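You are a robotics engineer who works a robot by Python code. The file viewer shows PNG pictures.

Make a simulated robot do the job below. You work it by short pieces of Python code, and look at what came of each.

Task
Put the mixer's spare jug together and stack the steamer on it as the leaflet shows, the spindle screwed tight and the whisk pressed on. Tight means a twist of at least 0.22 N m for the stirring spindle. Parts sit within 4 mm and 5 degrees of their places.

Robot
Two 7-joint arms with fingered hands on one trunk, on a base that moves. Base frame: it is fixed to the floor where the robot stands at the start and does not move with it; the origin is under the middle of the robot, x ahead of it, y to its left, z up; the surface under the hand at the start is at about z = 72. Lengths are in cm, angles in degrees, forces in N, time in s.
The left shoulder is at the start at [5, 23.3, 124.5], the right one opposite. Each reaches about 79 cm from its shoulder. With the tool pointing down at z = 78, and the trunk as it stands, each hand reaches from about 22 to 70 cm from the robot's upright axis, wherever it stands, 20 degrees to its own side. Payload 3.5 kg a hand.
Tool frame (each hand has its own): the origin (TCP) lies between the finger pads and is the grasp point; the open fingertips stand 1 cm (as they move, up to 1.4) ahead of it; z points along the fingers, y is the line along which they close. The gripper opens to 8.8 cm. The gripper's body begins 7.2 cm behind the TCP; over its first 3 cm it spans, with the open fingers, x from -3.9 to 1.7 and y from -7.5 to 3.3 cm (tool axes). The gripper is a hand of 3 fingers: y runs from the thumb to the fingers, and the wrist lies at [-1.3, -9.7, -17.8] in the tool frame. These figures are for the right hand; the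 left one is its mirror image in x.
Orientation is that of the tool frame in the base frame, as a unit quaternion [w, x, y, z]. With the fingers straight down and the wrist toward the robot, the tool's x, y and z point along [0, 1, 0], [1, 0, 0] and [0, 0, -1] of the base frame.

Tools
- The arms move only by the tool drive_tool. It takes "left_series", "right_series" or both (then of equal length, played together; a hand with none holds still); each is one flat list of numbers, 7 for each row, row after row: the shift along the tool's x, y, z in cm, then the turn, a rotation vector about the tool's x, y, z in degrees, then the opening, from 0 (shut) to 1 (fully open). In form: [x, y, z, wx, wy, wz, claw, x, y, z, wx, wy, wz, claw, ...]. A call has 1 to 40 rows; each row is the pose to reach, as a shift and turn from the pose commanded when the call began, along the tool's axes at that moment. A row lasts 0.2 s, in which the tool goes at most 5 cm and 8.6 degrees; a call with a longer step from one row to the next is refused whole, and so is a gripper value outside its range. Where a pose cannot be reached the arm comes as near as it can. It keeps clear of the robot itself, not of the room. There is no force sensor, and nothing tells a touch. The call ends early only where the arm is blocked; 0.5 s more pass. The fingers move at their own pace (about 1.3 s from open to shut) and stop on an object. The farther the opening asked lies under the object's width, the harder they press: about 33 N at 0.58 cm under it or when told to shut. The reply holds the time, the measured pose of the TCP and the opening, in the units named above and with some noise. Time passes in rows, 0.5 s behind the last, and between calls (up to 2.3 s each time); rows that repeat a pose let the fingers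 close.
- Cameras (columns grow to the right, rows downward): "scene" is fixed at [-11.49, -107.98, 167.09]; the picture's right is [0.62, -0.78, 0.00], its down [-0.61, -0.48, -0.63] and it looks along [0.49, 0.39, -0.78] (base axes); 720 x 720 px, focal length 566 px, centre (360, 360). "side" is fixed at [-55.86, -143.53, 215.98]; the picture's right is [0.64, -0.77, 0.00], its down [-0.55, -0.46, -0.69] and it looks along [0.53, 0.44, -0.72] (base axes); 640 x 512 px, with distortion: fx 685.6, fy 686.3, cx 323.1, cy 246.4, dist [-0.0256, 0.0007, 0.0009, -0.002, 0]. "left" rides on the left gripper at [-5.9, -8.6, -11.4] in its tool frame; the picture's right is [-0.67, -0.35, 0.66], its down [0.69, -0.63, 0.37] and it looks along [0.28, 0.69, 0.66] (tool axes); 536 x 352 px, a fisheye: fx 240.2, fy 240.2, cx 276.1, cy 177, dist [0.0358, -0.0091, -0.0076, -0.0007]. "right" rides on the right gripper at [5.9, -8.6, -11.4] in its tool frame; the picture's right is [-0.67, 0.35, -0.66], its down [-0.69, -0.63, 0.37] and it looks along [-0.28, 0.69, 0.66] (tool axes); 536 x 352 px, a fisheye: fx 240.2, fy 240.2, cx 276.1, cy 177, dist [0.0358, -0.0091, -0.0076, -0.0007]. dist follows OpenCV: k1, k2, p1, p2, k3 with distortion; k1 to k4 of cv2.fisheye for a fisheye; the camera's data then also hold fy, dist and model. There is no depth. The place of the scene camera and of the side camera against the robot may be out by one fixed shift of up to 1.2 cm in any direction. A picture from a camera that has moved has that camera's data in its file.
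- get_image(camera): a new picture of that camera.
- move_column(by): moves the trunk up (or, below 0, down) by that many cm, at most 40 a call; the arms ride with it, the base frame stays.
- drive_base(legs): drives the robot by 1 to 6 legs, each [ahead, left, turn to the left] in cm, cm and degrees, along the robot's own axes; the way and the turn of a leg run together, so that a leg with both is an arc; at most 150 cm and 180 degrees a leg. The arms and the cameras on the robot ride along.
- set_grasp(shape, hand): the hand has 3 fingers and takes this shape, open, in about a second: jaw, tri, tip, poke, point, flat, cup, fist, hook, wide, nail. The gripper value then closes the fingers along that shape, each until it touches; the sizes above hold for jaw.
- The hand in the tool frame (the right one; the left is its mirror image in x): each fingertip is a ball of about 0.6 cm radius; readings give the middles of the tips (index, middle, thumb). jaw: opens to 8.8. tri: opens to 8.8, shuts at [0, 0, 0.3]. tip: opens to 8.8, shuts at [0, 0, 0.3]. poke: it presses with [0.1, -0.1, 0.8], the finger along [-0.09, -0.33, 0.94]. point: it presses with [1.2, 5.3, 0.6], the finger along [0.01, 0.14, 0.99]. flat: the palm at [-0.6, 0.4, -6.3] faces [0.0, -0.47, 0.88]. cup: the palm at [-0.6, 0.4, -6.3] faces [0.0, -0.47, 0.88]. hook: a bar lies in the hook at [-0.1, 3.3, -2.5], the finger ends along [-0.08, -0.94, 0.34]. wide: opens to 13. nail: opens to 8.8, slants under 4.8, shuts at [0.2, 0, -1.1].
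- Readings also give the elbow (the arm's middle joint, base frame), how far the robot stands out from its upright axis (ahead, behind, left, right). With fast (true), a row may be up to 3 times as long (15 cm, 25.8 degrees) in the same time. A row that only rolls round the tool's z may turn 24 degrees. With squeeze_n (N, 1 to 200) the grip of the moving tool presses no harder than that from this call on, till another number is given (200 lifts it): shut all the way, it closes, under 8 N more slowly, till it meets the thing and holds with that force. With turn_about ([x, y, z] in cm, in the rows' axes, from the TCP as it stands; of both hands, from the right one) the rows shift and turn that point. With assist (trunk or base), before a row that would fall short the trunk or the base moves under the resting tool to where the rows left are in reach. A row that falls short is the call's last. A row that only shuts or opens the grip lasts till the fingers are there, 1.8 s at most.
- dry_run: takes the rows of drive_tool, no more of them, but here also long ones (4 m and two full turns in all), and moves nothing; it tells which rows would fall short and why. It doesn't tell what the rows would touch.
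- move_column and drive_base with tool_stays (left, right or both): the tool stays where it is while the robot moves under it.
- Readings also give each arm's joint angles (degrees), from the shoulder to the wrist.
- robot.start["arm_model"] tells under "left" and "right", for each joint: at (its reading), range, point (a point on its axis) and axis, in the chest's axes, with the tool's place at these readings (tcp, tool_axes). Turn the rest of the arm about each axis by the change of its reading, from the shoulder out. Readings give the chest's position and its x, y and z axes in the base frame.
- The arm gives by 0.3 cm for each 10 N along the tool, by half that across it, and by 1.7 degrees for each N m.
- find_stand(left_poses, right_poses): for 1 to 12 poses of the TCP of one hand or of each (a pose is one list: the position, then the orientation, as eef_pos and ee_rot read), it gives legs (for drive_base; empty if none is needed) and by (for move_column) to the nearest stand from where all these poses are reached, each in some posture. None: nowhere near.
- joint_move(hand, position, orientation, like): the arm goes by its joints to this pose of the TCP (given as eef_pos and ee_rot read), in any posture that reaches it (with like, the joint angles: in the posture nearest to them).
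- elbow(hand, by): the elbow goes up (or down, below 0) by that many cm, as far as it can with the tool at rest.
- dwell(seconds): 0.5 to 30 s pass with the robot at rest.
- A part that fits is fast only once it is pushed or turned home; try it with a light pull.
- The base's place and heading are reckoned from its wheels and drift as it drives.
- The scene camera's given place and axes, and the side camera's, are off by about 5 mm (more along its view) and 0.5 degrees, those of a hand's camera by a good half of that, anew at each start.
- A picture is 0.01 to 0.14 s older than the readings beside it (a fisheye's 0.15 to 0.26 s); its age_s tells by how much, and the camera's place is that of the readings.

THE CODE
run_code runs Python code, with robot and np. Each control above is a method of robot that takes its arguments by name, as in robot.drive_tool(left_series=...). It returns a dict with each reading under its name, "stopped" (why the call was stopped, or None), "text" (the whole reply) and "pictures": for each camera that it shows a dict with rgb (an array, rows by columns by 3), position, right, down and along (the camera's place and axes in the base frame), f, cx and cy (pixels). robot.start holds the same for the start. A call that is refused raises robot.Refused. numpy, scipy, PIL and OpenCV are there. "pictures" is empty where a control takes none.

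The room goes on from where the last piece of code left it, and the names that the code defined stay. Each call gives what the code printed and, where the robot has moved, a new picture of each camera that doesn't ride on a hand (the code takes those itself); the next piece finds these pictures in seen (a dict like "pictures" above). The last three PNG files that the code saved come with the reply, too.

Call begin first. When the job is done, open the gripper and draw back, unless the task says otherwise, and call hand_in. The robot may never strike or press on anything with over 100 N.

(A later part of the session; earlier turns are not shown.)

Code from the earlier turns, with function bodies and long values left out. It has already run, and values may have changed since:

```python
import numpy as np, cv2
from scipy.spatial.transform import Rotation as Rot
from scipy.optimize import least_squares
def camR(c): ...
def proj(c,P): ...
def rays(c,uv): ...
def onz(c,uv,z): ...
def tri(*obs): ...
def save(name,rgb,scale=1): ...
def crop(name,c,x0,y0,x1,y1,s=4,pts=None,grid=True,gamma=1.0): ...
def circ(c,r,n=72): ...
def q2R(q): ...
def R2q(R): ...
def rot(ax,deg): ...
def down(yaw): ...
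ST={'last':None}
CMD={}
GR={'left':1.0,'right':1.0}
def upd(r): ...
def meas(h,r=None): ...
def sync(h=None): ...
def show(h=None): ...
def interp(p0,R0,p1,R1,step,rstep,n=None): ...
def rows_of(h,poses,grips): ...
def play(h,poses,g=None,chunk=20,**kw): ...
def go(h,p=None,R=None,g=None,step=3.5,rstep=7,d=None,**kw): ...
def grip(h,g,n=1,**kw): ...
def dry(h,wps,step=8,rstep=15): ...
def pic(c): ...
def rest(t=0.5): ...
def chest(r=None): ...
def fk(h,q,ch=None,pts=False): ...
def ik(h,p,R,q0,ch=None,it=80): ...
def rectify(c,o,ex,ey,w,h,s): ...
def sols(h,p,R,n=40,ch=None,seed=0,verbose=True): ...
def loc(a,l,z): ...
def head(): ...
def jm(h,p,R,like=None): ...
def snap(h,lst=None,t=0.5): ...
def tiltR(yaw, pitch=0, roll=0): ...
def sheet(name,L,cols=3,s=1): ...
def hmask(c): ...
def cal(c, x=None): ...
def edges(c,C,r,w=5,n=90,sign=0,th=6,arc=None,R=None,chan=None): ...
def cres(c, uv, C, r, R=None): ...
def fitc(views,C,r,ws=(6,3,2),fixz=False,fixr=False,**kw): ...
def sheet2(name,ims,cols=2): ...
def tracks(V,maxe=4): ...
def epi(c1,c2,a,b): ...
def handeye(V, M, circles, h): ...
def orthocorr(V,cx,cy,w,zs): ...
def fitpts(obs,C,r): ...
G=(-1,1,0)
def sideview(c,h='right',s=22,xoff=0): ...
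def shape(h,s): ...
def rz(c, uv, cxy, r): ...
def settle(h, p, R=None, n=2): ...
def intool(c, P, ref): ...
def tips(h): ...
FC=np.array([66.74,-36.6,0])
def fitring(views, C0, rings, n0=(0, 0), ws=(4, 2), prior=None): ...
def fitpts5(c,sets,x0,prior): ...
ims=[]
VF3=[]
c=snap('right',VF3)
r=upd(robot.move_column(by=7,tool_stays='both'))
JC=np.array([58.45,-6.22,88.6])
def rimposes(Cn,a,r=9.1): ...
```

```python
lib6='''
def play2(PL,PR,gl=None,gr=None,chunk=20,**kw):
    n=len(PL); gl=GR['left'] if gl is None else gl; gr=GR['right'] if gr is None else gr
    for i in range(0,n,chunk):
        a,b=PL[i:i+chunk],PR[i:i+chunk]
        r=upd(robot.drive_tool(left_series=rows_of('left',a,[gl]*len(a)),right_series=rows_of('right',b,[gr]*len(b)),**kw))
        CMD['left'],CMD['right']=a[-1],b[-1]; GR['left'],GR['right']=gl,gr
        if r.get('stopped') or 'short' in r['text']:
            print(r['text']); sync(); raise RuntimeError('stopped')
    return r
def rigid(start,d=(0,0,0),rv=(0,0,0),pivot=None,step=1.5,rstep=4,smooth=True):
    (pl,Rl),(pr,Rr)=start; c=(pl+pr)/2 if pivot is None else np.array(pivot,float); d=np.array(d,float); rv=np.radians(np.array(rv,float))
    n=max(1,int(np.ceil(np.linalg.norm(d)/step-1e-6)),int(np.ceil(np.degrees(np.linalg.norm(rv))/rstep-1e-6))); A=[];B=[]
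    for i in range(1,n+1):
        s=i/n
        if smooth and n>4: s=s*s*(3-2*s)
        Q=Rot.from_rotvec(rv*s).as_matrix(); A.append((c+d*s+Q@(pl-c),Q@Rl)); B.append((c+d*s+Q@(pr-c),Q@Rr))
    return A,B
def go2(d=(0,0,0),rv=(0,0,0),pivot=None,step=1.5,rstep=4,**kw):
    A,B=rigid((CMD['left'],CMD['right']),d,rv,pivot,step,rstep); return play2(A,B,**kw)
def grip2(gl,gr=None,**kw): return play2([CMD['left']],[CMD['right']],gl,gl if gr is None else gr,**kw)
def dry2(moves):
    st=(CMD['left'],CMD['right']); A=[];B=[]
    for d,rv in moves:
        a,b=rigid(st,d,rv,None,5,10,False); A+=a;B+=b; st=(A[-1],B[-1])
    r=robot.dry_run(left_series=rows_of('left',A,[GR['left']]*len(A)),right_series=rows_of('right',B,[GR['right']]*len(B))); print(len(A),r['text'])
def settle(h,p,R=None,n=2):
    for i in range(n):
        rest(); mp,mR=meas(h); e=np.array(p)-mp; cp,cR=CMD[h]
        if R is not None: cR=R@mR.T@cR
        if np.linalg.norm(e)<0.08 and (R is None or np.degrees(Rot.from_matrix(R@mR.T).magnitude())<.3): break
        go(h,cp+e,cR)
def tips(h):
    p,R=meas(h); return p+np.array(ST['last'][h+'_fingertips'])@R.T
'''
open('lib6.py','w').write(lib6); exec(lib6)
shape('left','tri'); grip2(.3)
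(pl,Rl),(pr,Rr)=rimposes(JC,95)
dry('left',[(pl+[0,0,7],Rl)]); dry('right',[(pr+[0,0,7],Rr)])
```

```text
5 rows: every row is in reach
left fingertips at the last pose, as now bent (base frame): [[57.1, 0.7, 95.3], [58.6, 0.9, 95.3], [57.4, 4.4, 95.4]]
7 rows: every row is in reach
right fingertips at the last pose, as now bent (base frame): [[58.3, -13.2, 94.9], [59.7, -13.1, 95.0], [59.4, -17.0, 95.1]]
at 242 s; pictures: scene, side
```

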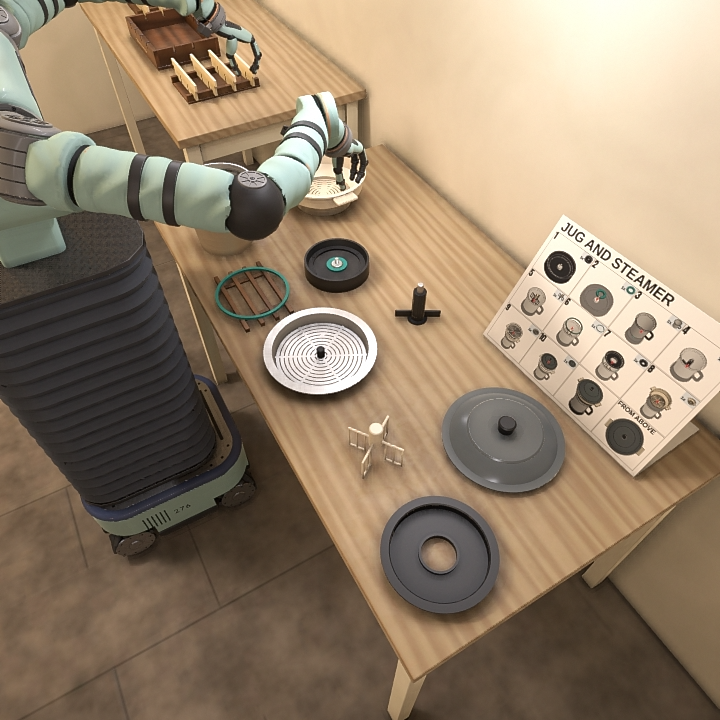

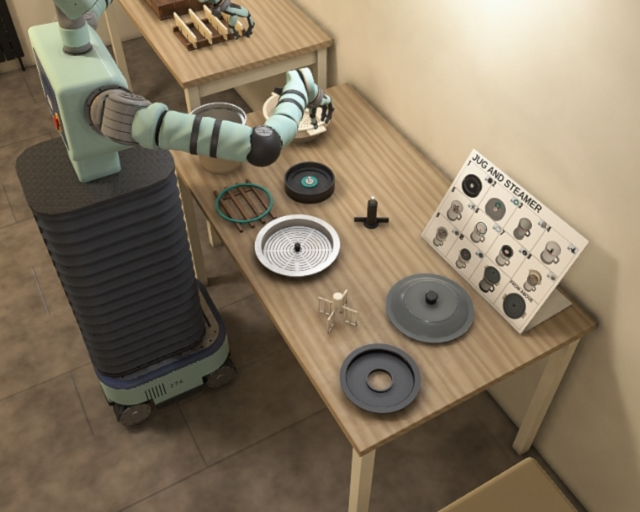

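```python
go('left',pl+[0,0,6],Rl); go('right',pr+[0,0,6],Rr); show()
dry2([((0,0,-6),(0,0,0)),((0,0,6),(0,0,0)),((8.3,-30.4,0),(0,0,-27)),((0,0,-3.6),(0,0,0))])
VJ=[]; snap('left',VJ); snap('right',VJ); sheet('a.png',VJ,1,1.8)
```

```text
left p [57.69  2.65 94.66] err [ 0.03 -0.2   0.06] rerr [-0.12  0.11  0.04] gap 2.75 q [38.1, 86.6, -59.0, 131.5, 87.7, -39.6, 1.6] elb [50.27, 38.34, 122.9]
right p [ 59.22 -14.94  94.44] err [-0.02  0.35 -0.16] rerr [-0.11 -0.    0.04] gap 2.57 q [68.5, 20.4, -64.2, 76.0, 121.0, -81.3, -35.8] elb [37.87, -41.7, 113.38]
12 every row is in reach
left fingertips at the last pose, as now bent (base frame): [[68.7, -29.9, 90.7], [70.0, -30.4, 90.7], [70.9, -26.5, 90.8]]
right fingertips at the last pose, as now bent (base frame): [[63.3, -42.8, 90.3], [64.6, -43.3, 90.4], [62.5, -46.7, 90.5]]
at 249 s; pictures: scene, side, a.png
```

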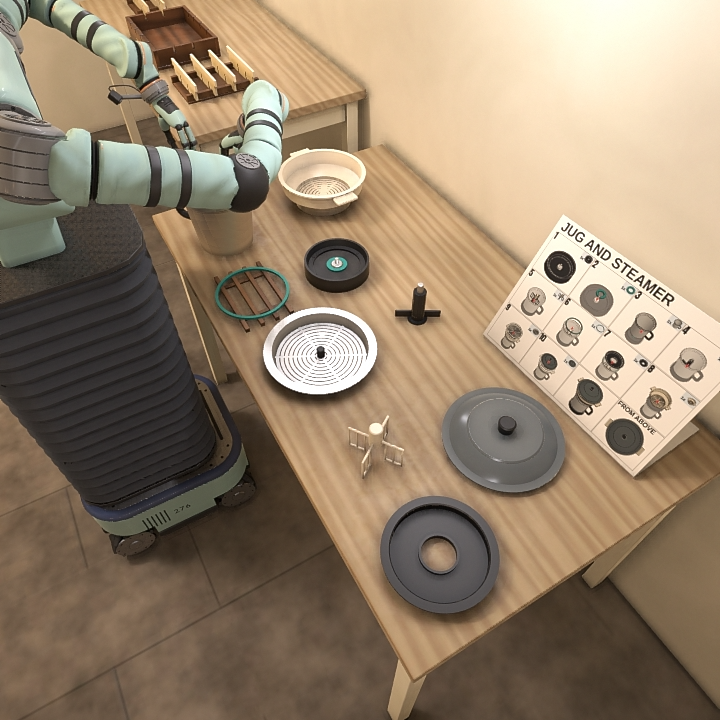

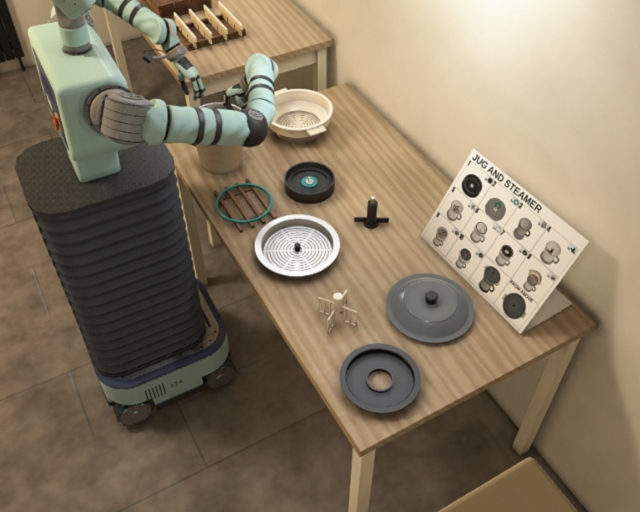

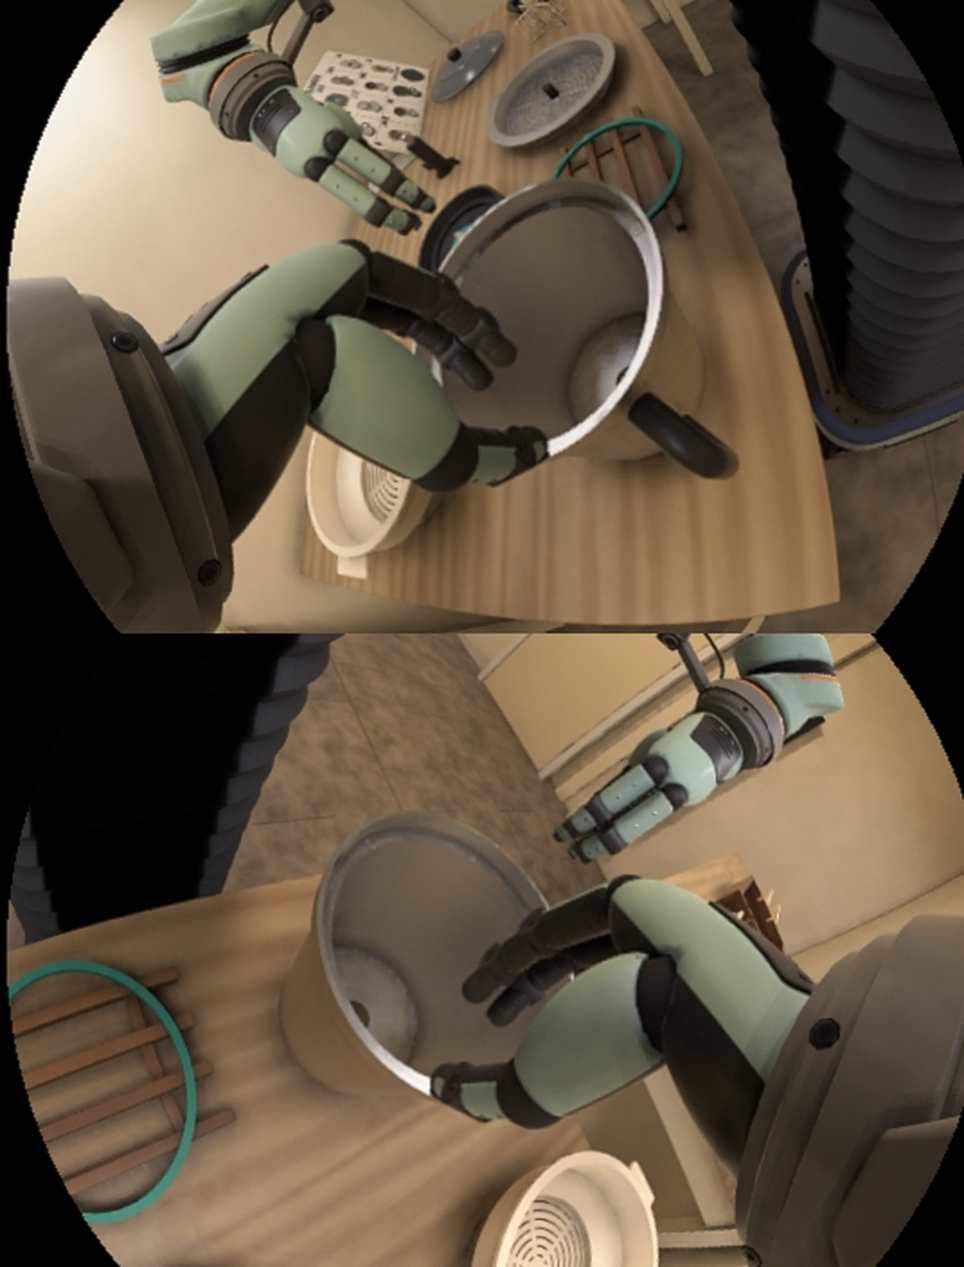

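```python
go2((0,0,-4))
settle('left',pl+[0,0,2.05],Rl); settle('right',pr+[0,0,2.05],Rr)
go2((0,0,-2),step=.7); show()
VJ=[]; snap('left',VJ); snap('right',VJ)
print(tips('left'),tips('right'))
sheet2('a.png',[crop(None,cal(VJ[0]),200,120,400,320,4,pts=[circ([JC[0],JC[1],89.04],9.24,180)],gamma=.7),crop(None,cal(VJ[1]),150,120,350,320,4,pts=[circ([JC[0],JC[1],89.04],9.24,180)],gamma=.7)])
```

```text
left p [57.7  2.9 88.6] err [ 0.04 -0.17 -0.02] rerr [-0.   -0.    0.25] gap 2.75 q [32.4, 79.7, -61.7, 125.0, 78.4, -36.0, -0.7] elb [50.31, 37.22, 118.58]
right p [ 59.31 -15.29  88.52] err [-0.04  0.28 -0.42] rerr [-0.34 -0.01 -0.21] gap 2.57 q [63.2, 16.7, -64.8, 68.9, 116.9, -78.7, -43.4] elb [37.15, -39.99, 110.63]
[[57.16  0.89 88.2 ]
 [58.56  1.05 88.37]
 [57.5   4.85 88.33]] [[ 58.44 -13.5   88.12]
 [ 59.9  -13.34  88.25]
 [ 59.46 -17.28  88.32]]
at 256 s; pictures: scene, side, a.png
```

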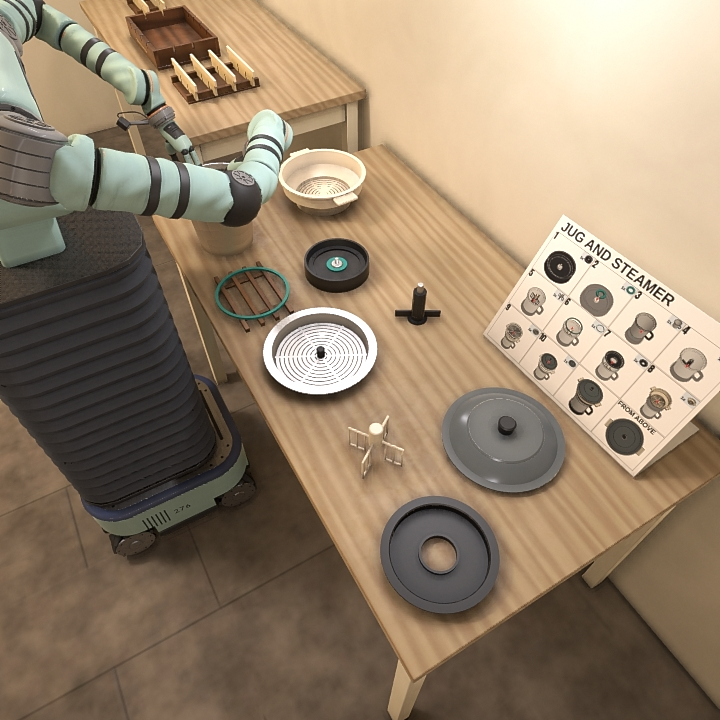

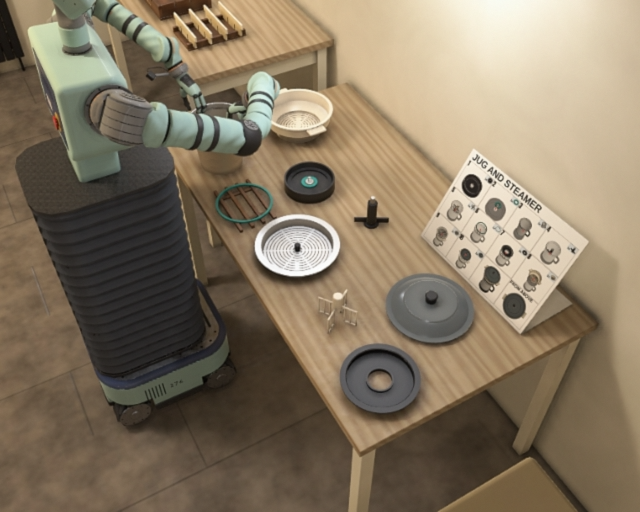

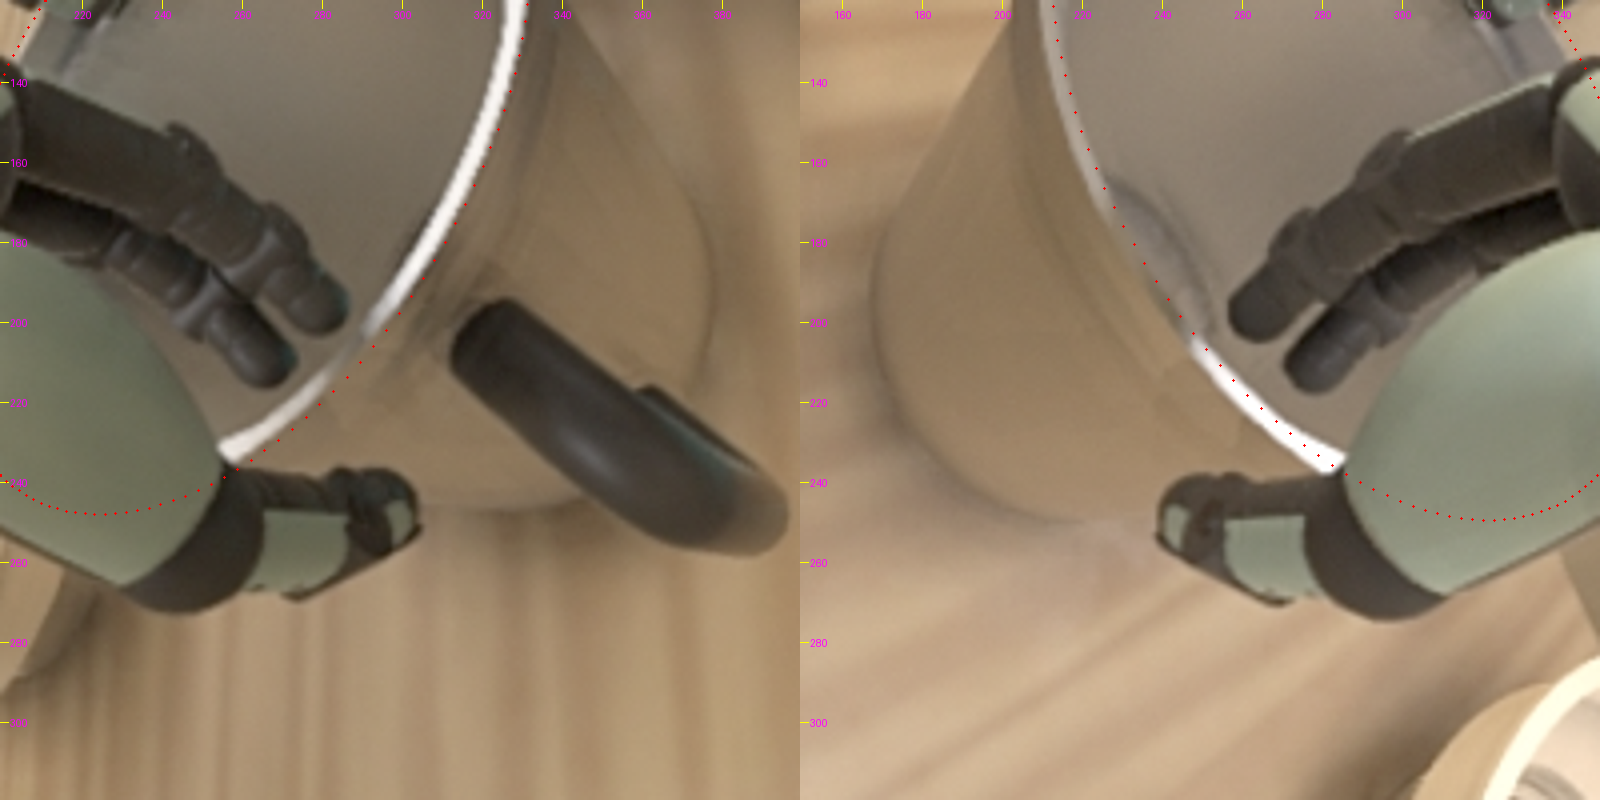

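```python
go('right',d=[0,0,.08])
grip2(0,squeeze_n=22); rest(); show(); print(ST['last']['left_fingertips'],ST['last']['right_fingertips'])
VJ0=[]; snap('left',VJ0); snap('right',VJ0)
go2((0,0,1.5),step=.5); VJ1=[]; snap('left',VJ1); snap('right',VJ1); show(); print(ST['last']['left_fingertips'],ST['last']['right_fingertips'])
sheet('a.png',VJ0+VJ1,2,1.4)
```

```text
left p [57.69  2.88 88.55] err [ 0.03 -0.19 -0.07] rerr [-0.11 -0.01  0.13] gap 0.36 q [32.4, 79.6, -61.7, 124.9, 78.4, -35.9, -0.8] elb [50.31, 37.22, 118.58]
right p [ 59.27 -15.2   88.67] err [-0.08  0.37 -0.35] rerr [-0.35  0.1  -0.21] gap 0.0 q [63.3, 16.9, -64.7, 69.2, 117.0, -78.8, -43.2] elb [37.32, -40.29, 110.45]
[[-0.61, 0.79, 0.26], [0.84, 0.73, 0.25], [-0.06, -0.22, 0.19]] [[0.68, 0.39, 0.33], [-0.65, 0.45, 0.28], [-0.02, -0.62, 0.17]]
left p [57.56  2.84 90.05] err [-0.1  -0.23 -0.07] rerr [-0.11 -0.12  0.25] gap 0.33 q [33.5, 81.5, -61.0, 127.0, 79.9, -36.9, 0.5] elb [50.35, 37.7, 119.65]
right p [ 59.29 -15.25  90.27] err [-0.06  0.32 -0.25] rerr [-0.23  0.1  -0.1 ] gap 0.0 q [64.5, 18.0, -64.4, 71.5, 117.9, -79.6, -40.9] elb [37.22, -40.85, 111.14]
[[-0.65, 0.81, 0.27], [0.84, 0.73, 0.25], [-0.05, -0.21, 0.1]] [[0.65, 0.28, 0.36], [-0.55, 0.27, 0.34], [-0.02, -0.62, 0.17]]
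at 262 s; pictures: scene, side, a.png
```

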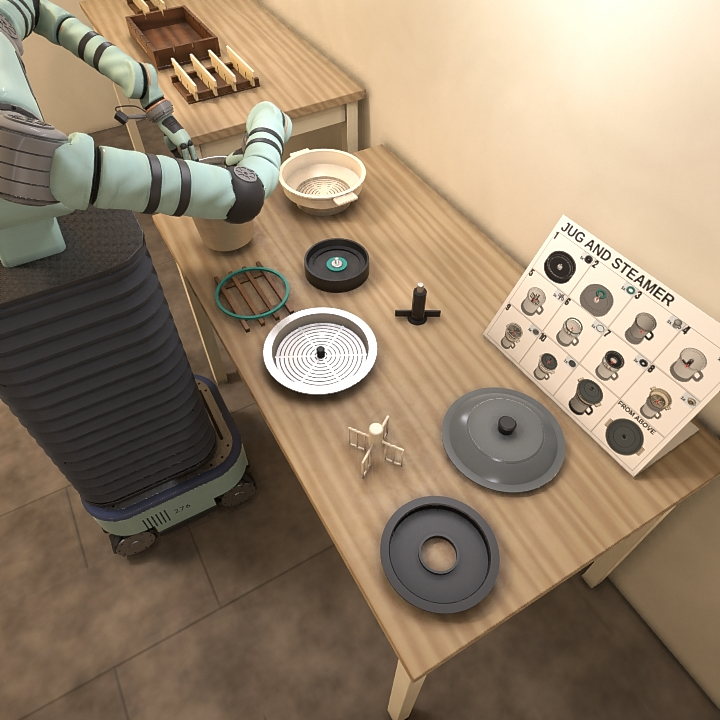

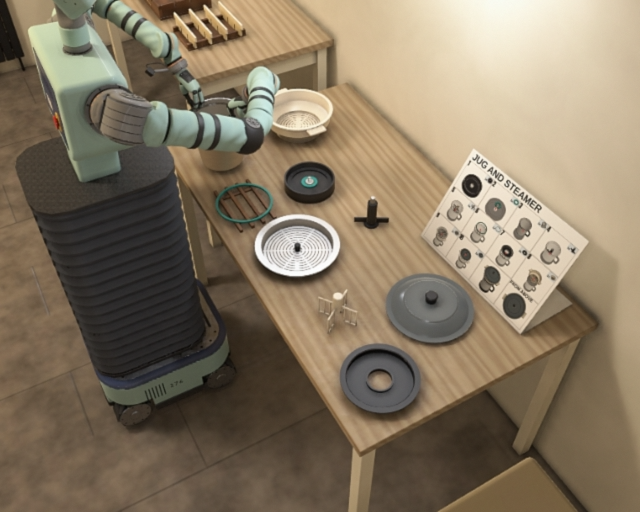

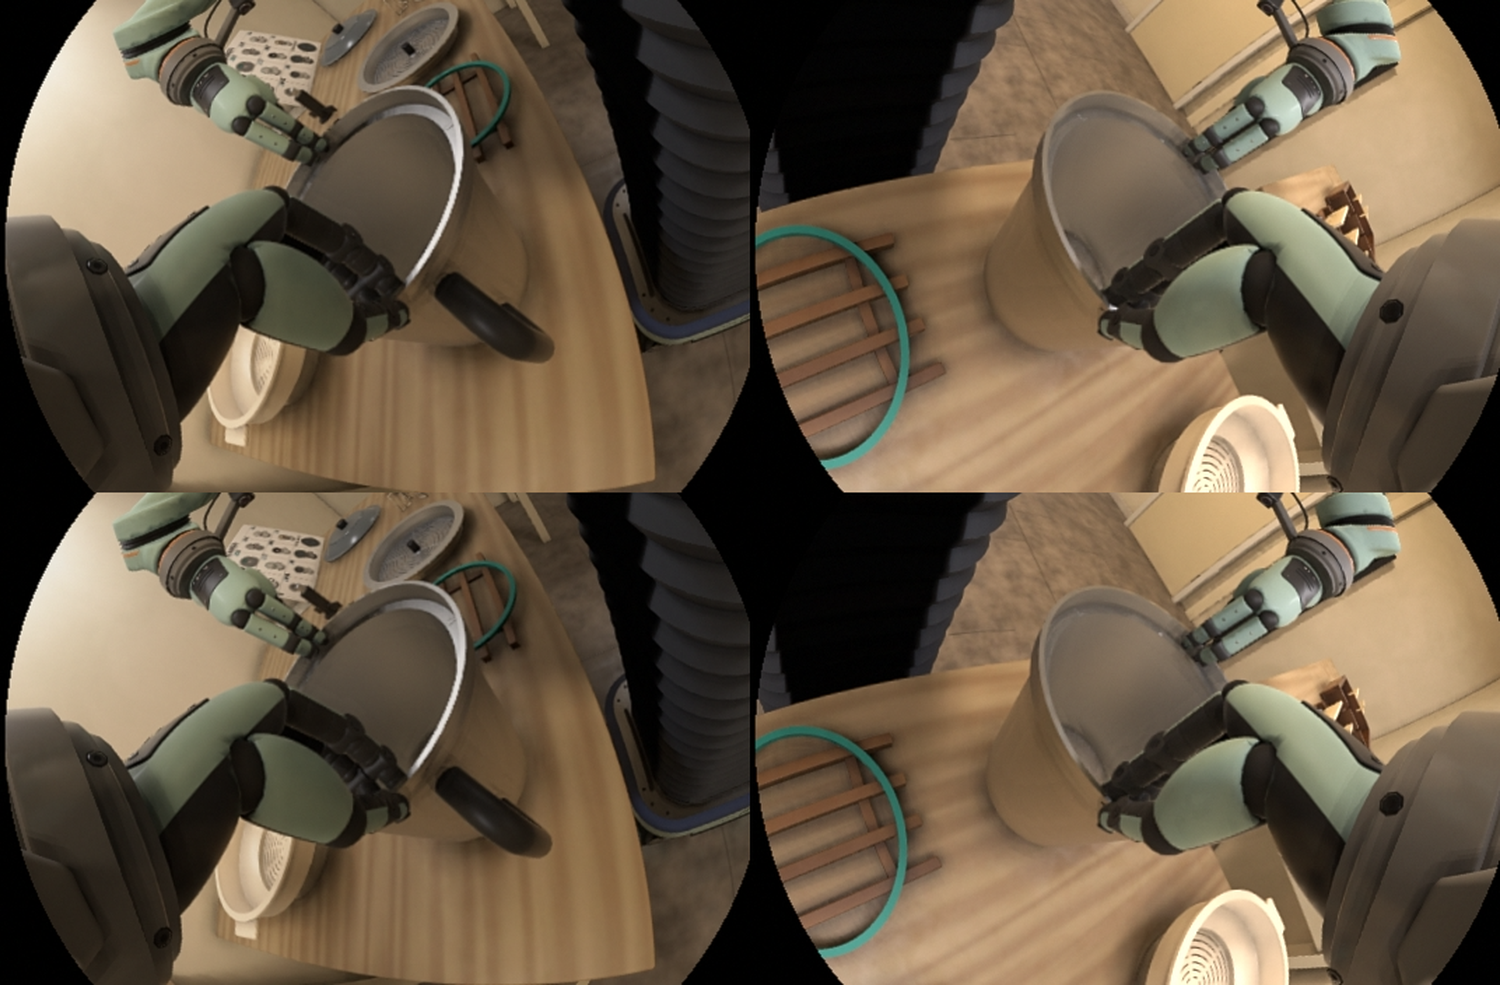

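```python
go2((0,0,4.6),step=.8)
go2((8.3,-30.37,0),(0,0,-27),step=1.6); rest(); show(); print(ST['last']['left_fingertips'],ST['last']['right_fingertips'])
VJ2=[]; snap('left',VJ2); snap('right',VJ2); sheet('a.png',VJ2,1,2)
```

```text
left p [ 70.27 -28.47  94.7 ] err [-0.01 -0.53 -0.02] rerr [0.18 0.01 0.3 ] gap 0.26 q [73.7, 18.5, -59.6, 45.2, 120.9, -75.2, -39.0] elb [58.34, 3.73, 116.24]
right p [ 63.29 -45.17  94.76] err [-0.04  0.13 -0.36] rerr [0.13 0.03 0.07] gap 0.0 q [63.7, 40.4, -51.6, 53.1, 132.2, -89.6, -49.9] elb [32.01, -50.78, 115.59]
[[-0.55, 0.72, 0.18], [0.59, 0.63, 0.16], [0.08, -0.33, 0.18]] [[0.47, 0.24, 0.3], [-0.89, 0.37, 0.35], [-0.14, -0.6, 0.19]]
at 270 s; pictures: scene, side, a.png
```

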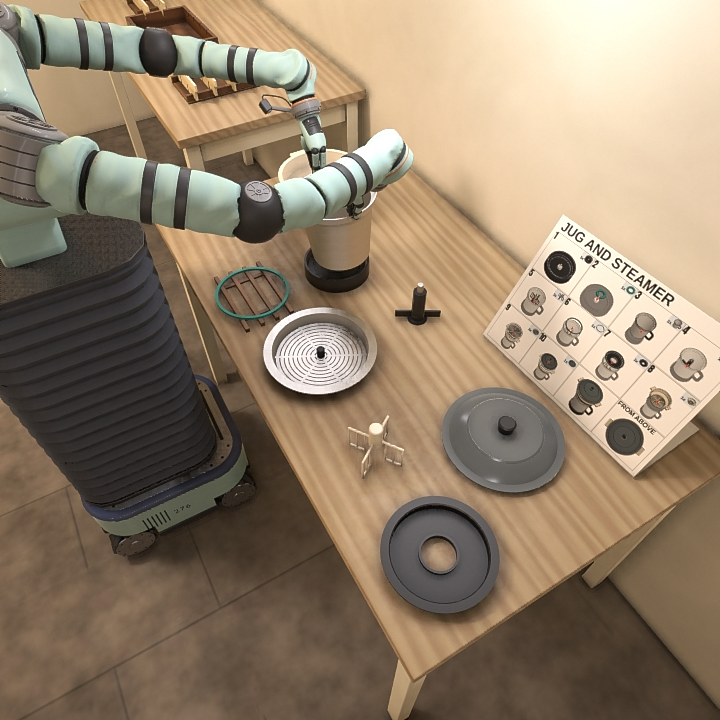

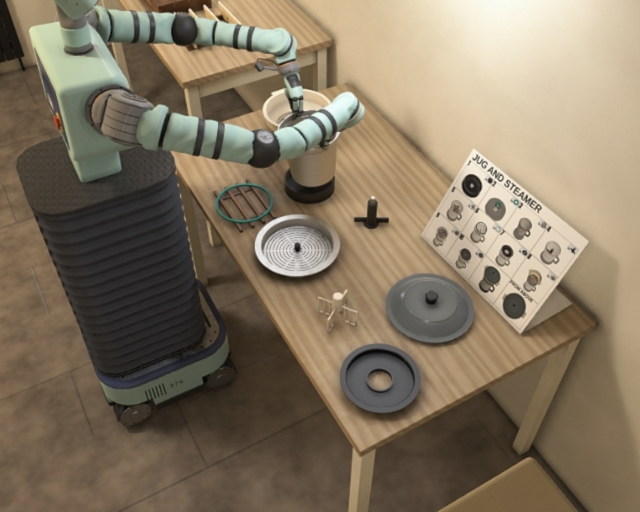

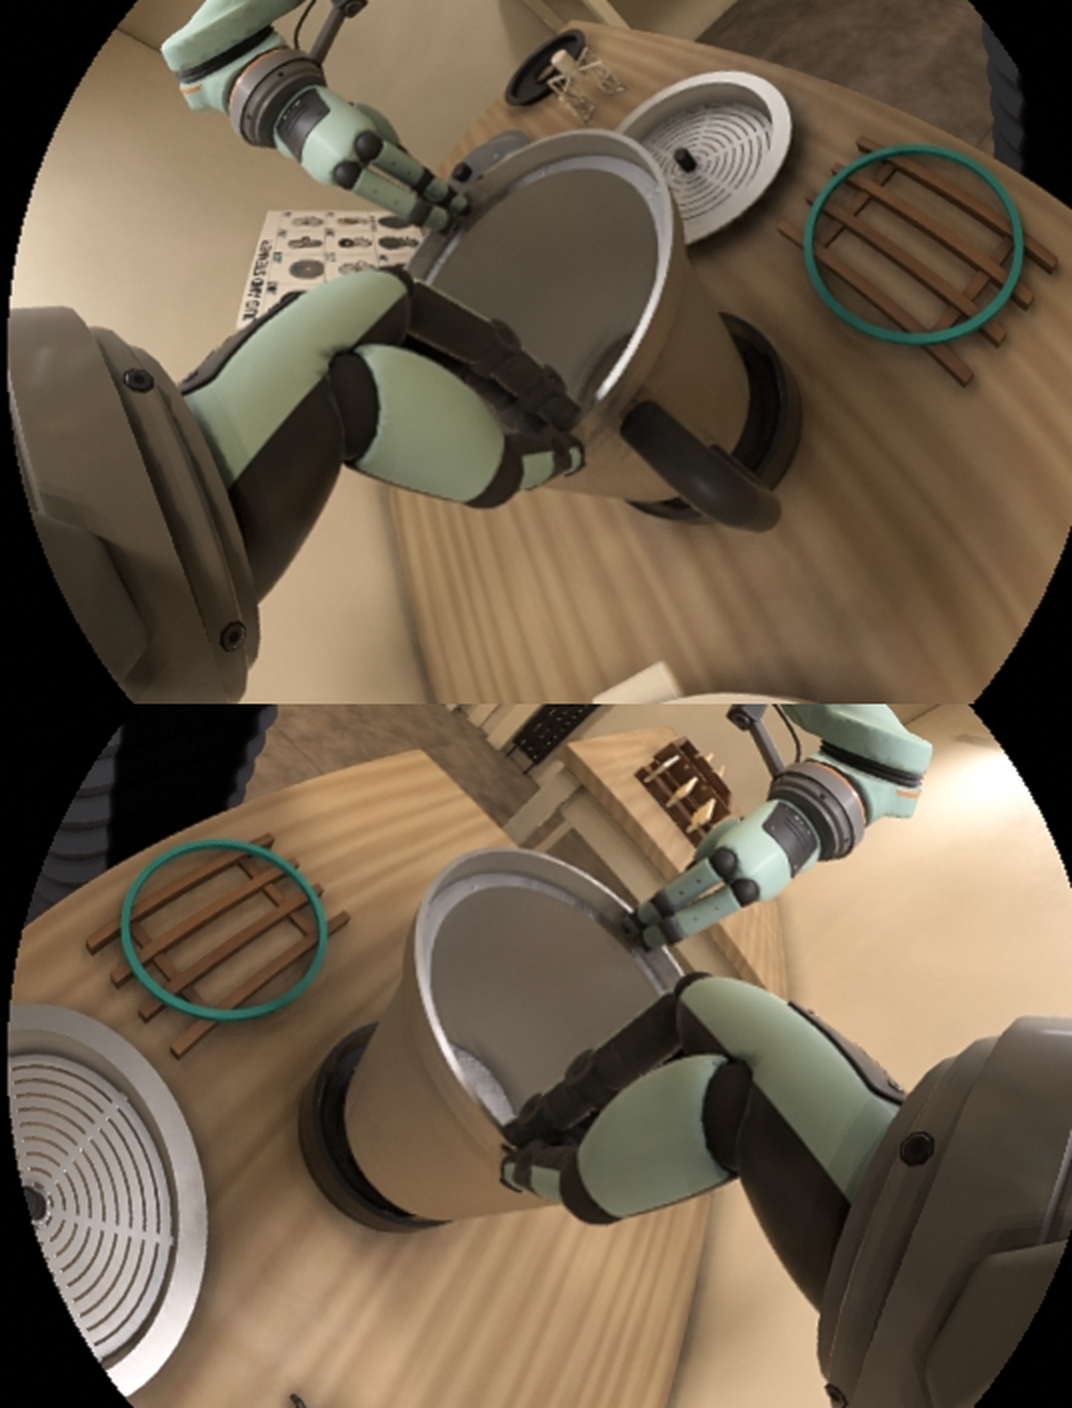

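```python
go2((0,0.15,-1.4),step=.5); VJ2=[]; snap('left',VJ2); snap('right',VJ2); show()
mid=(meas('left')[0]+meas('right')[0])/2; print(mid)
def jv(V,name,zb):
    P=[circ([FC[0],FC[1],zb],6.55,90),circ([FC[0],FC[1],76.1],7.8,90),circ([FC[0],FC[1],zb+17.1],9.24,90)]
    sheet2(name,[crop(None,cal(V[0]),290,130,420,280,6,pts=P,gamma=.55),crop(None,cal(V[1]),130,135,260,285,6,pts=P,gamma=.55)])
jv(VJ2,'a.png',76.6)
```

```text
left p [ 70.17 -28.25  93.22] err [-0.11 -0.46 -0.1 ] rerr [ 0.22  0.24 -0.06] gap 0.34 q [72.4, 17.6, -59.2, 43.7, 120.4, -74.6, -41.1] elb [58.01, 3.65, 115.57]
right p [ 63.38 -44.98  93.3 ] err [ 0.05  0.17 -0.42] rerr [0.26 0.12 0.07] gap 0.0 q [62.8, 39.0, -51.5, 51.4, 131.1, -88.6, -51.7] elb [32.48, -50.17, 114.92]
[ 66.78 -36.61  93.26]
at 272 s; pictures: scene, side, a.png
```

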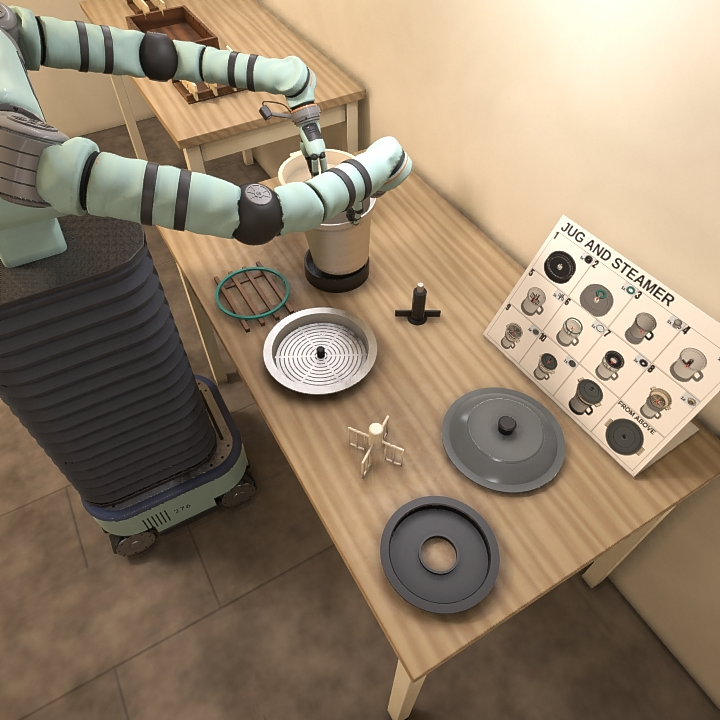

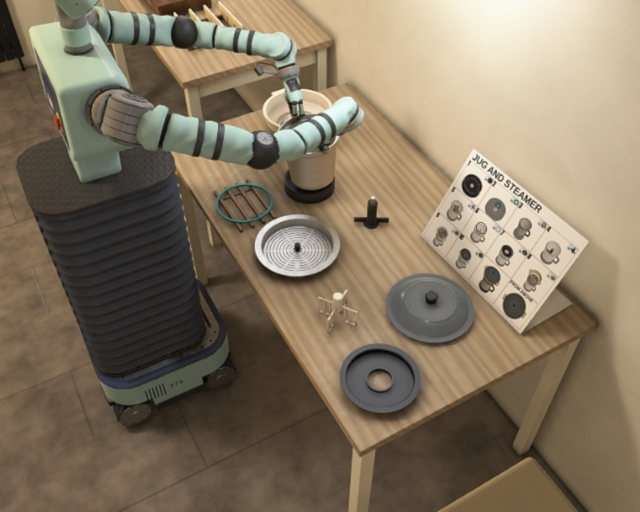

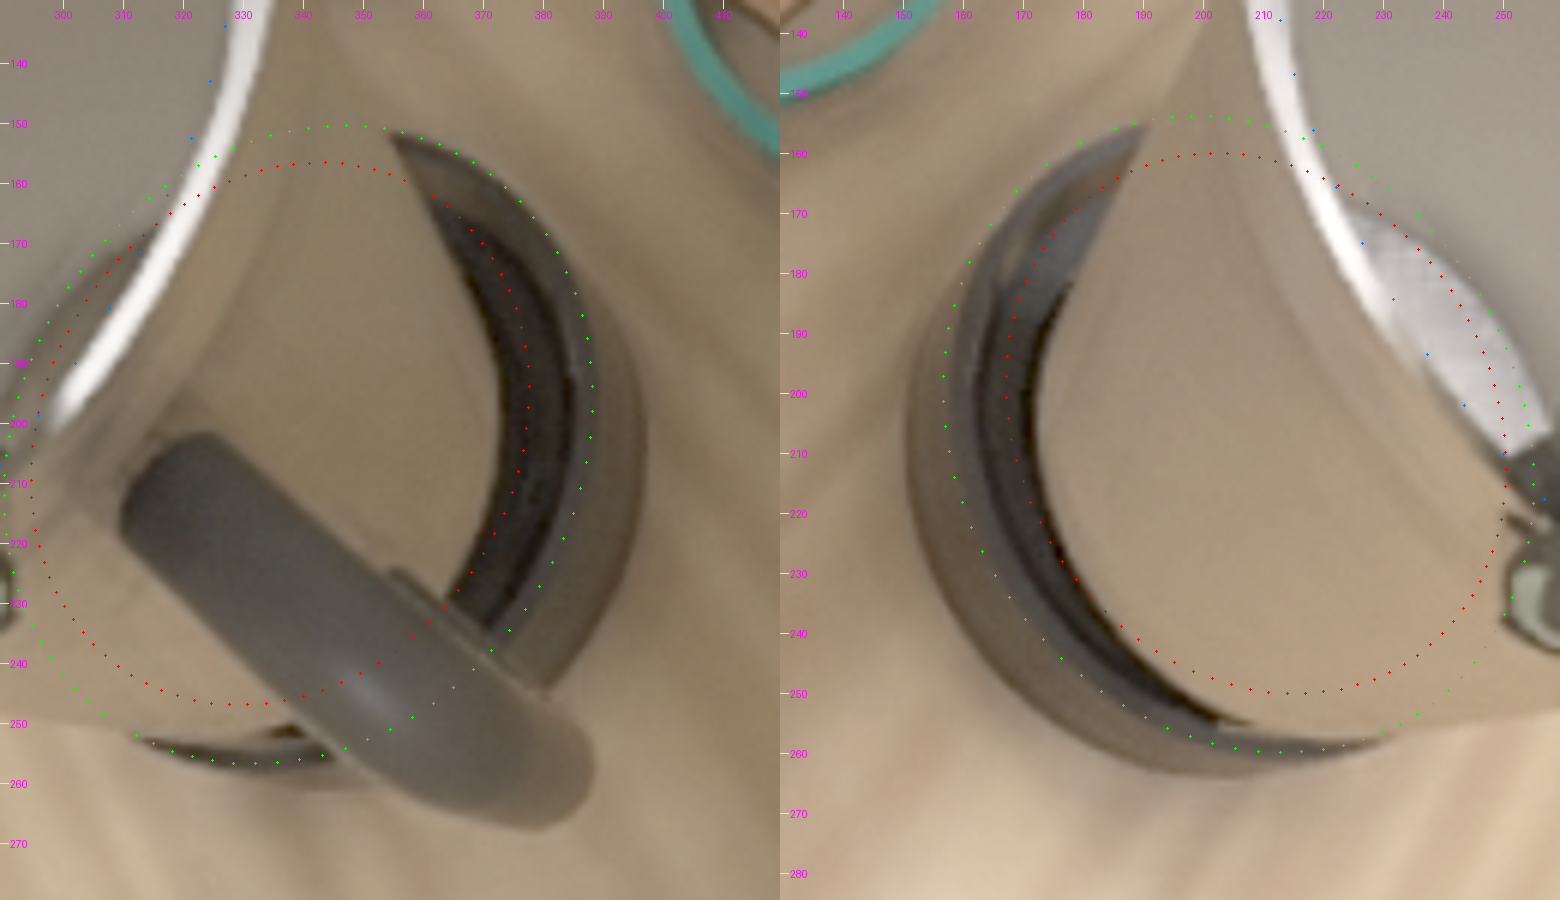

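```python
def fitbody(obs,x0,prior):
    TR=lambda x:Rot.from_rotvec(np.radians([x[3],x[4],0])).as_matrix()
    def f(x): return np.concatenate([cres(c,np.array(uv,float),x[:3]+TR(x)[:,2]*dz,r,TR(x)) for c,r,dz,uv in obs]+[(x-x0)/np.array(prior)*.4])
    s=least_squares(f,np.array(x0,float)); print(s.x,'res',s.fun.round(1)); return s.x
cl,cr=cal(VJ2[0]),cal(VJ2[1])
x=fitbody([(cl,6.55,0,[(373,197),(370.5,215),(364,228.5),(334,252),(371,183)]),(cr,6.55,0,[(171.5,200),(175,222),(186,241),(203,253),(174,188)]),
 (cl,9.24,17.1,[(335,131),(329,155),(316,181),(302,200)]),(cr,9.24,17.1,[(206.5,136),(213,160),(228,187)])],[66.8,-36.6,76.6,0,0],[2,2,.3,10,10])
print('foot',fitc(VJ2[:1],[FC[0],FC[1],76.1],7.8,ws=(3,2),sign=1,fixz=True,fixr=True,arc=(200,260),n=30))
```

```text
[ 67.65 -37.05  76.23  -1.58  -3.03] res [-0.1 -0.4 -0.4  1.7  1.3 -0.1 -0.5  0.6  1.1  0.4 -0.2  0.4  0.1 -0.6
  0.   0.4 -0.6  0.2 -0.1 -0.5 -0.1 -0.1]
circle [ 67.52 -36.5   76.1    7.8 ] n [13] med 0.41
foot [ 67.52 -36.5   76.1    7.8 ]
at 272 s; pictures: none, as the robot has not moved
```

```python
go2((0,0,.3),(1.25,3.1,0),rstep=1); VJ2=[]; snap('left',VJ2); snap('right',VJ2); show()
jv(VJ2,'a.png',76.7)
```

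```text
left p [ 70.23 -28.43  93.53] err [-0.04 -0.65 -0.09] rerr [ 0.13  0.07 -0.17] gap 0.34 q [74.5, 14.2, -57.7, 35.4, 124.3, -79.9, -42.6] elb [56.97, 1.66, 115.99]
right p [ 63.37 -45.    93.65] err [ 0.03  0.16 -0.37] rerr [-0.18  0.02 -0.05] gap 0.0 q [65.0, 37.0, -52.0, 46.1, 133.8, -93.0, -50.2] elb [33.23, -49.35, 115.83]
at 275 s; pictures: scene, side, a.png
```

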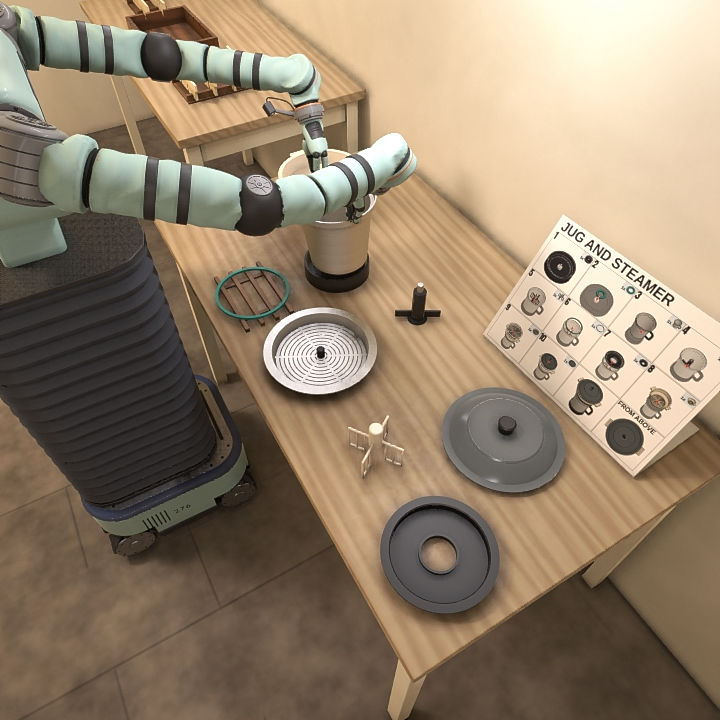

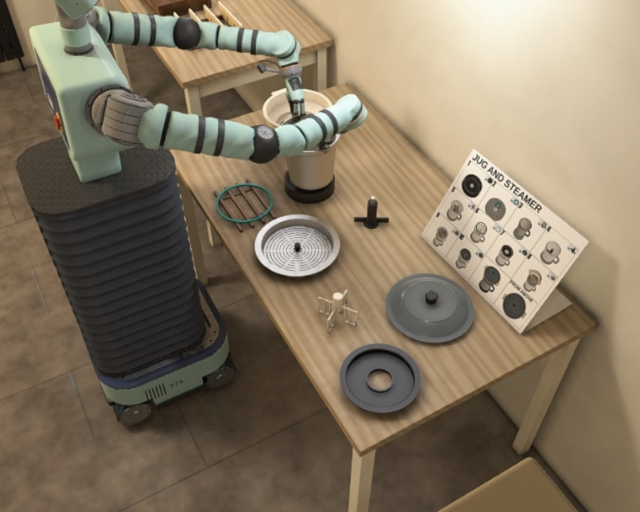

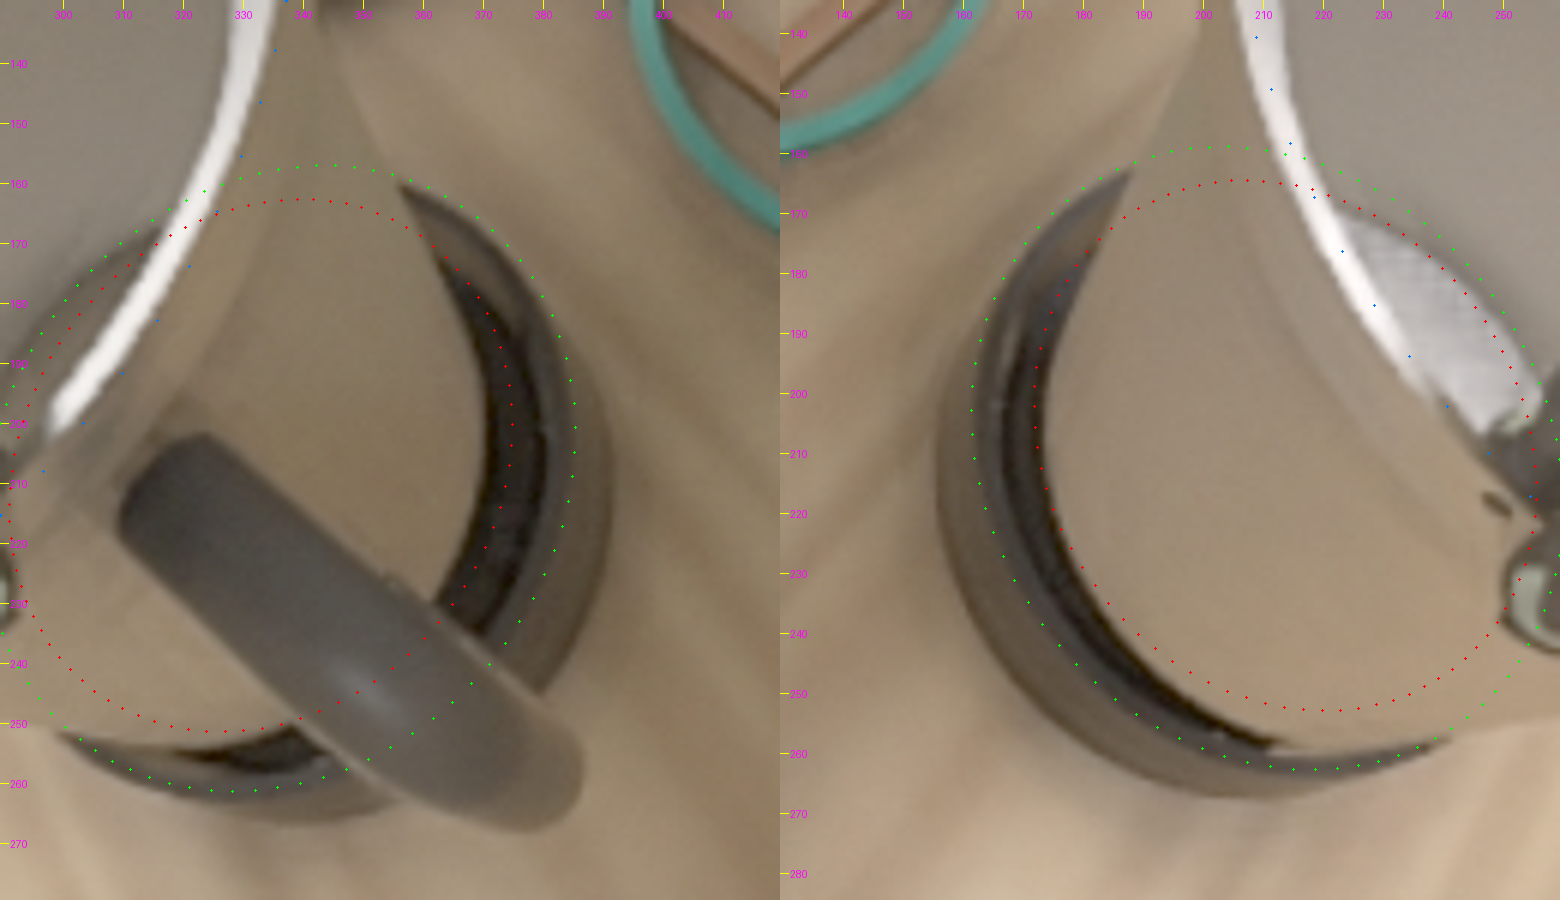

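```python
cl,cr=cal(VJ2[0]),cal(VJ2[1])
x=fitbody([(cl,6.55,0,[(370.7,200),(368.5,217),(362.5,229.5),(334,252),(321,253.7),(368.5,185)]),(cr,6.55,0,[(173.5,202),(176,222),(186,241),(200,253),(211,257.5),(176,187)]),
 (cl,9.24,17.1,[(335.5,131),(329,155),(316,180),(300,201)]),(cr,9.24,17.1,[(205.5,135),(212,160),(227,187)])],[66.8,-36.6,76.6,0,0],[2,2,.3,10,10])
print(ST['last']['left_fingertips'],ST['last']['right_fingertips'])
sheet2('a.png',[crop(None,cal(k),*b,7,gamma=.55) for k,b in ((VJ1[0],(240,180,320,260)),(VJ1[1],(225,180,305,260)),(VJ2[0],(240,180,320,260)),(VJ2[1],(225,180,305,260)))])
```

```text
[ 67.12 -37.1   76.54  -0.68  -0.83] res [-0.2  0.2  0.3  1.5  1.7  0.8 -0.2 -0.3  0.6  1.3  1.5  1.7  0.3  0.5
 -0.2 -1.1  0.3  0.3 -1.2  0.1 -0.1 -0.1 -0.  -0. ]
[[-0.64, 0.61, 0.31], [0.95, 0.67, 0.15], [0.1, -0.3, 0.1]] [[0.97, 0.29, 0.39], [-0.75, 0.31, 0.32], [-0.01, -0.64, 0.07]]
at 275 s; pictures: a.png
```

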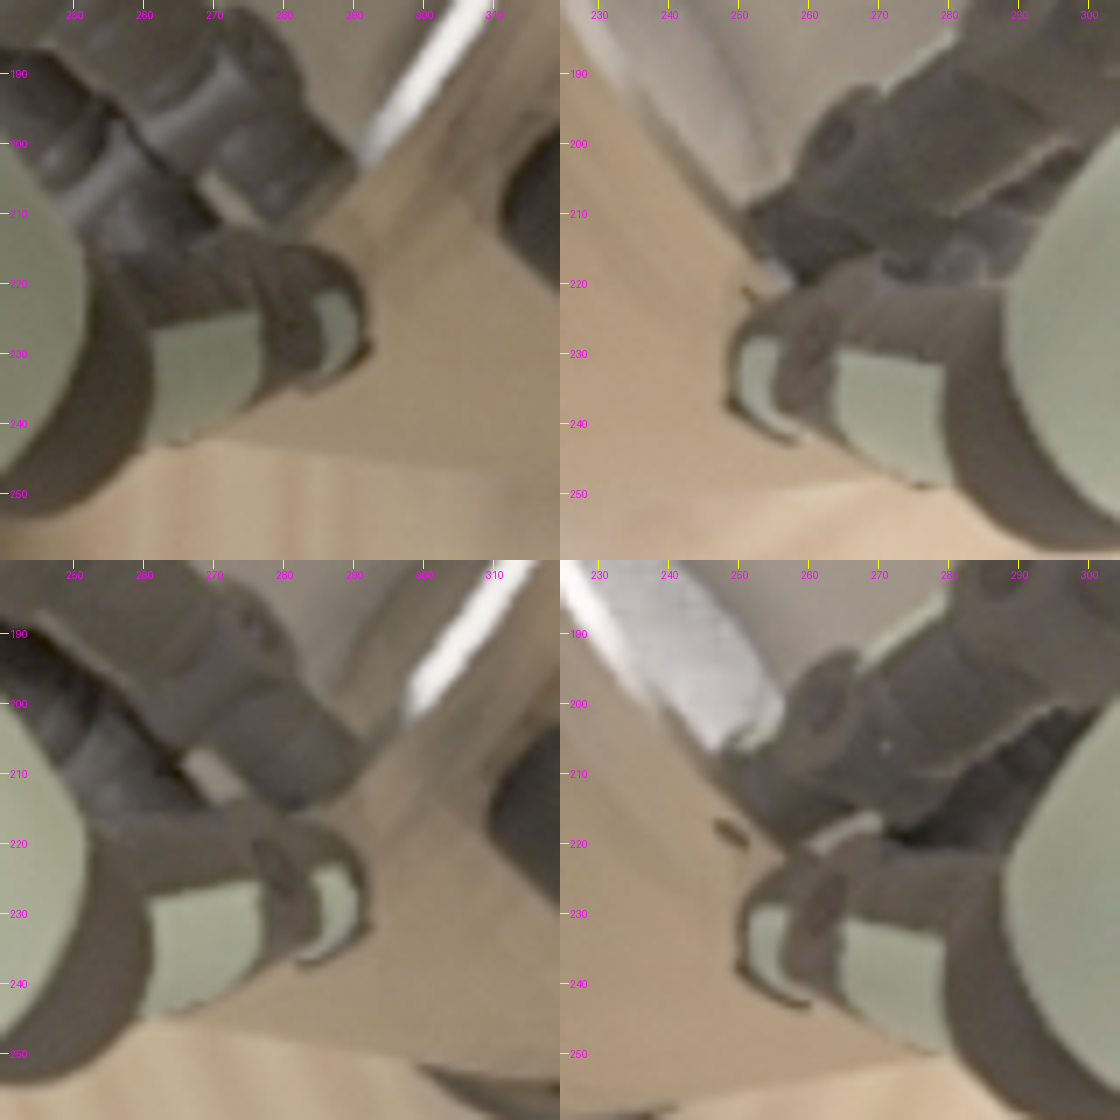

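```python
go2((-.35,.48,0),step=.3); go2((0,0,-1.2),step=.3); VJ2=[]; snap('left',VJ2); snap('right',VJ2); show()
jv(VJ2,'a.png',75.35)
```

```text
left p [ 69.84 -27.76  92.39] err [-0.08 -0.46 -0.03] rerr [ 0.03  0.2  -0.28] gap 0.39 q [72.4, 15.2, -57.9, 38.1, 123.1, -78.4, -42.5] elb [57.25, 2.71, 115.43]
right p [ 62.92 -44.51  92.55] err [-0.07  0.17 -0.27] rerr [-0.09 -0.12 -0.06] gap 0.0 q [64.1, 37.2, -54.0, 47.2, 134.0, -90.4, -51.5] elb [32.84, -49.36, 115.15]
at 278 s; pictures: scene, side, a.png
```

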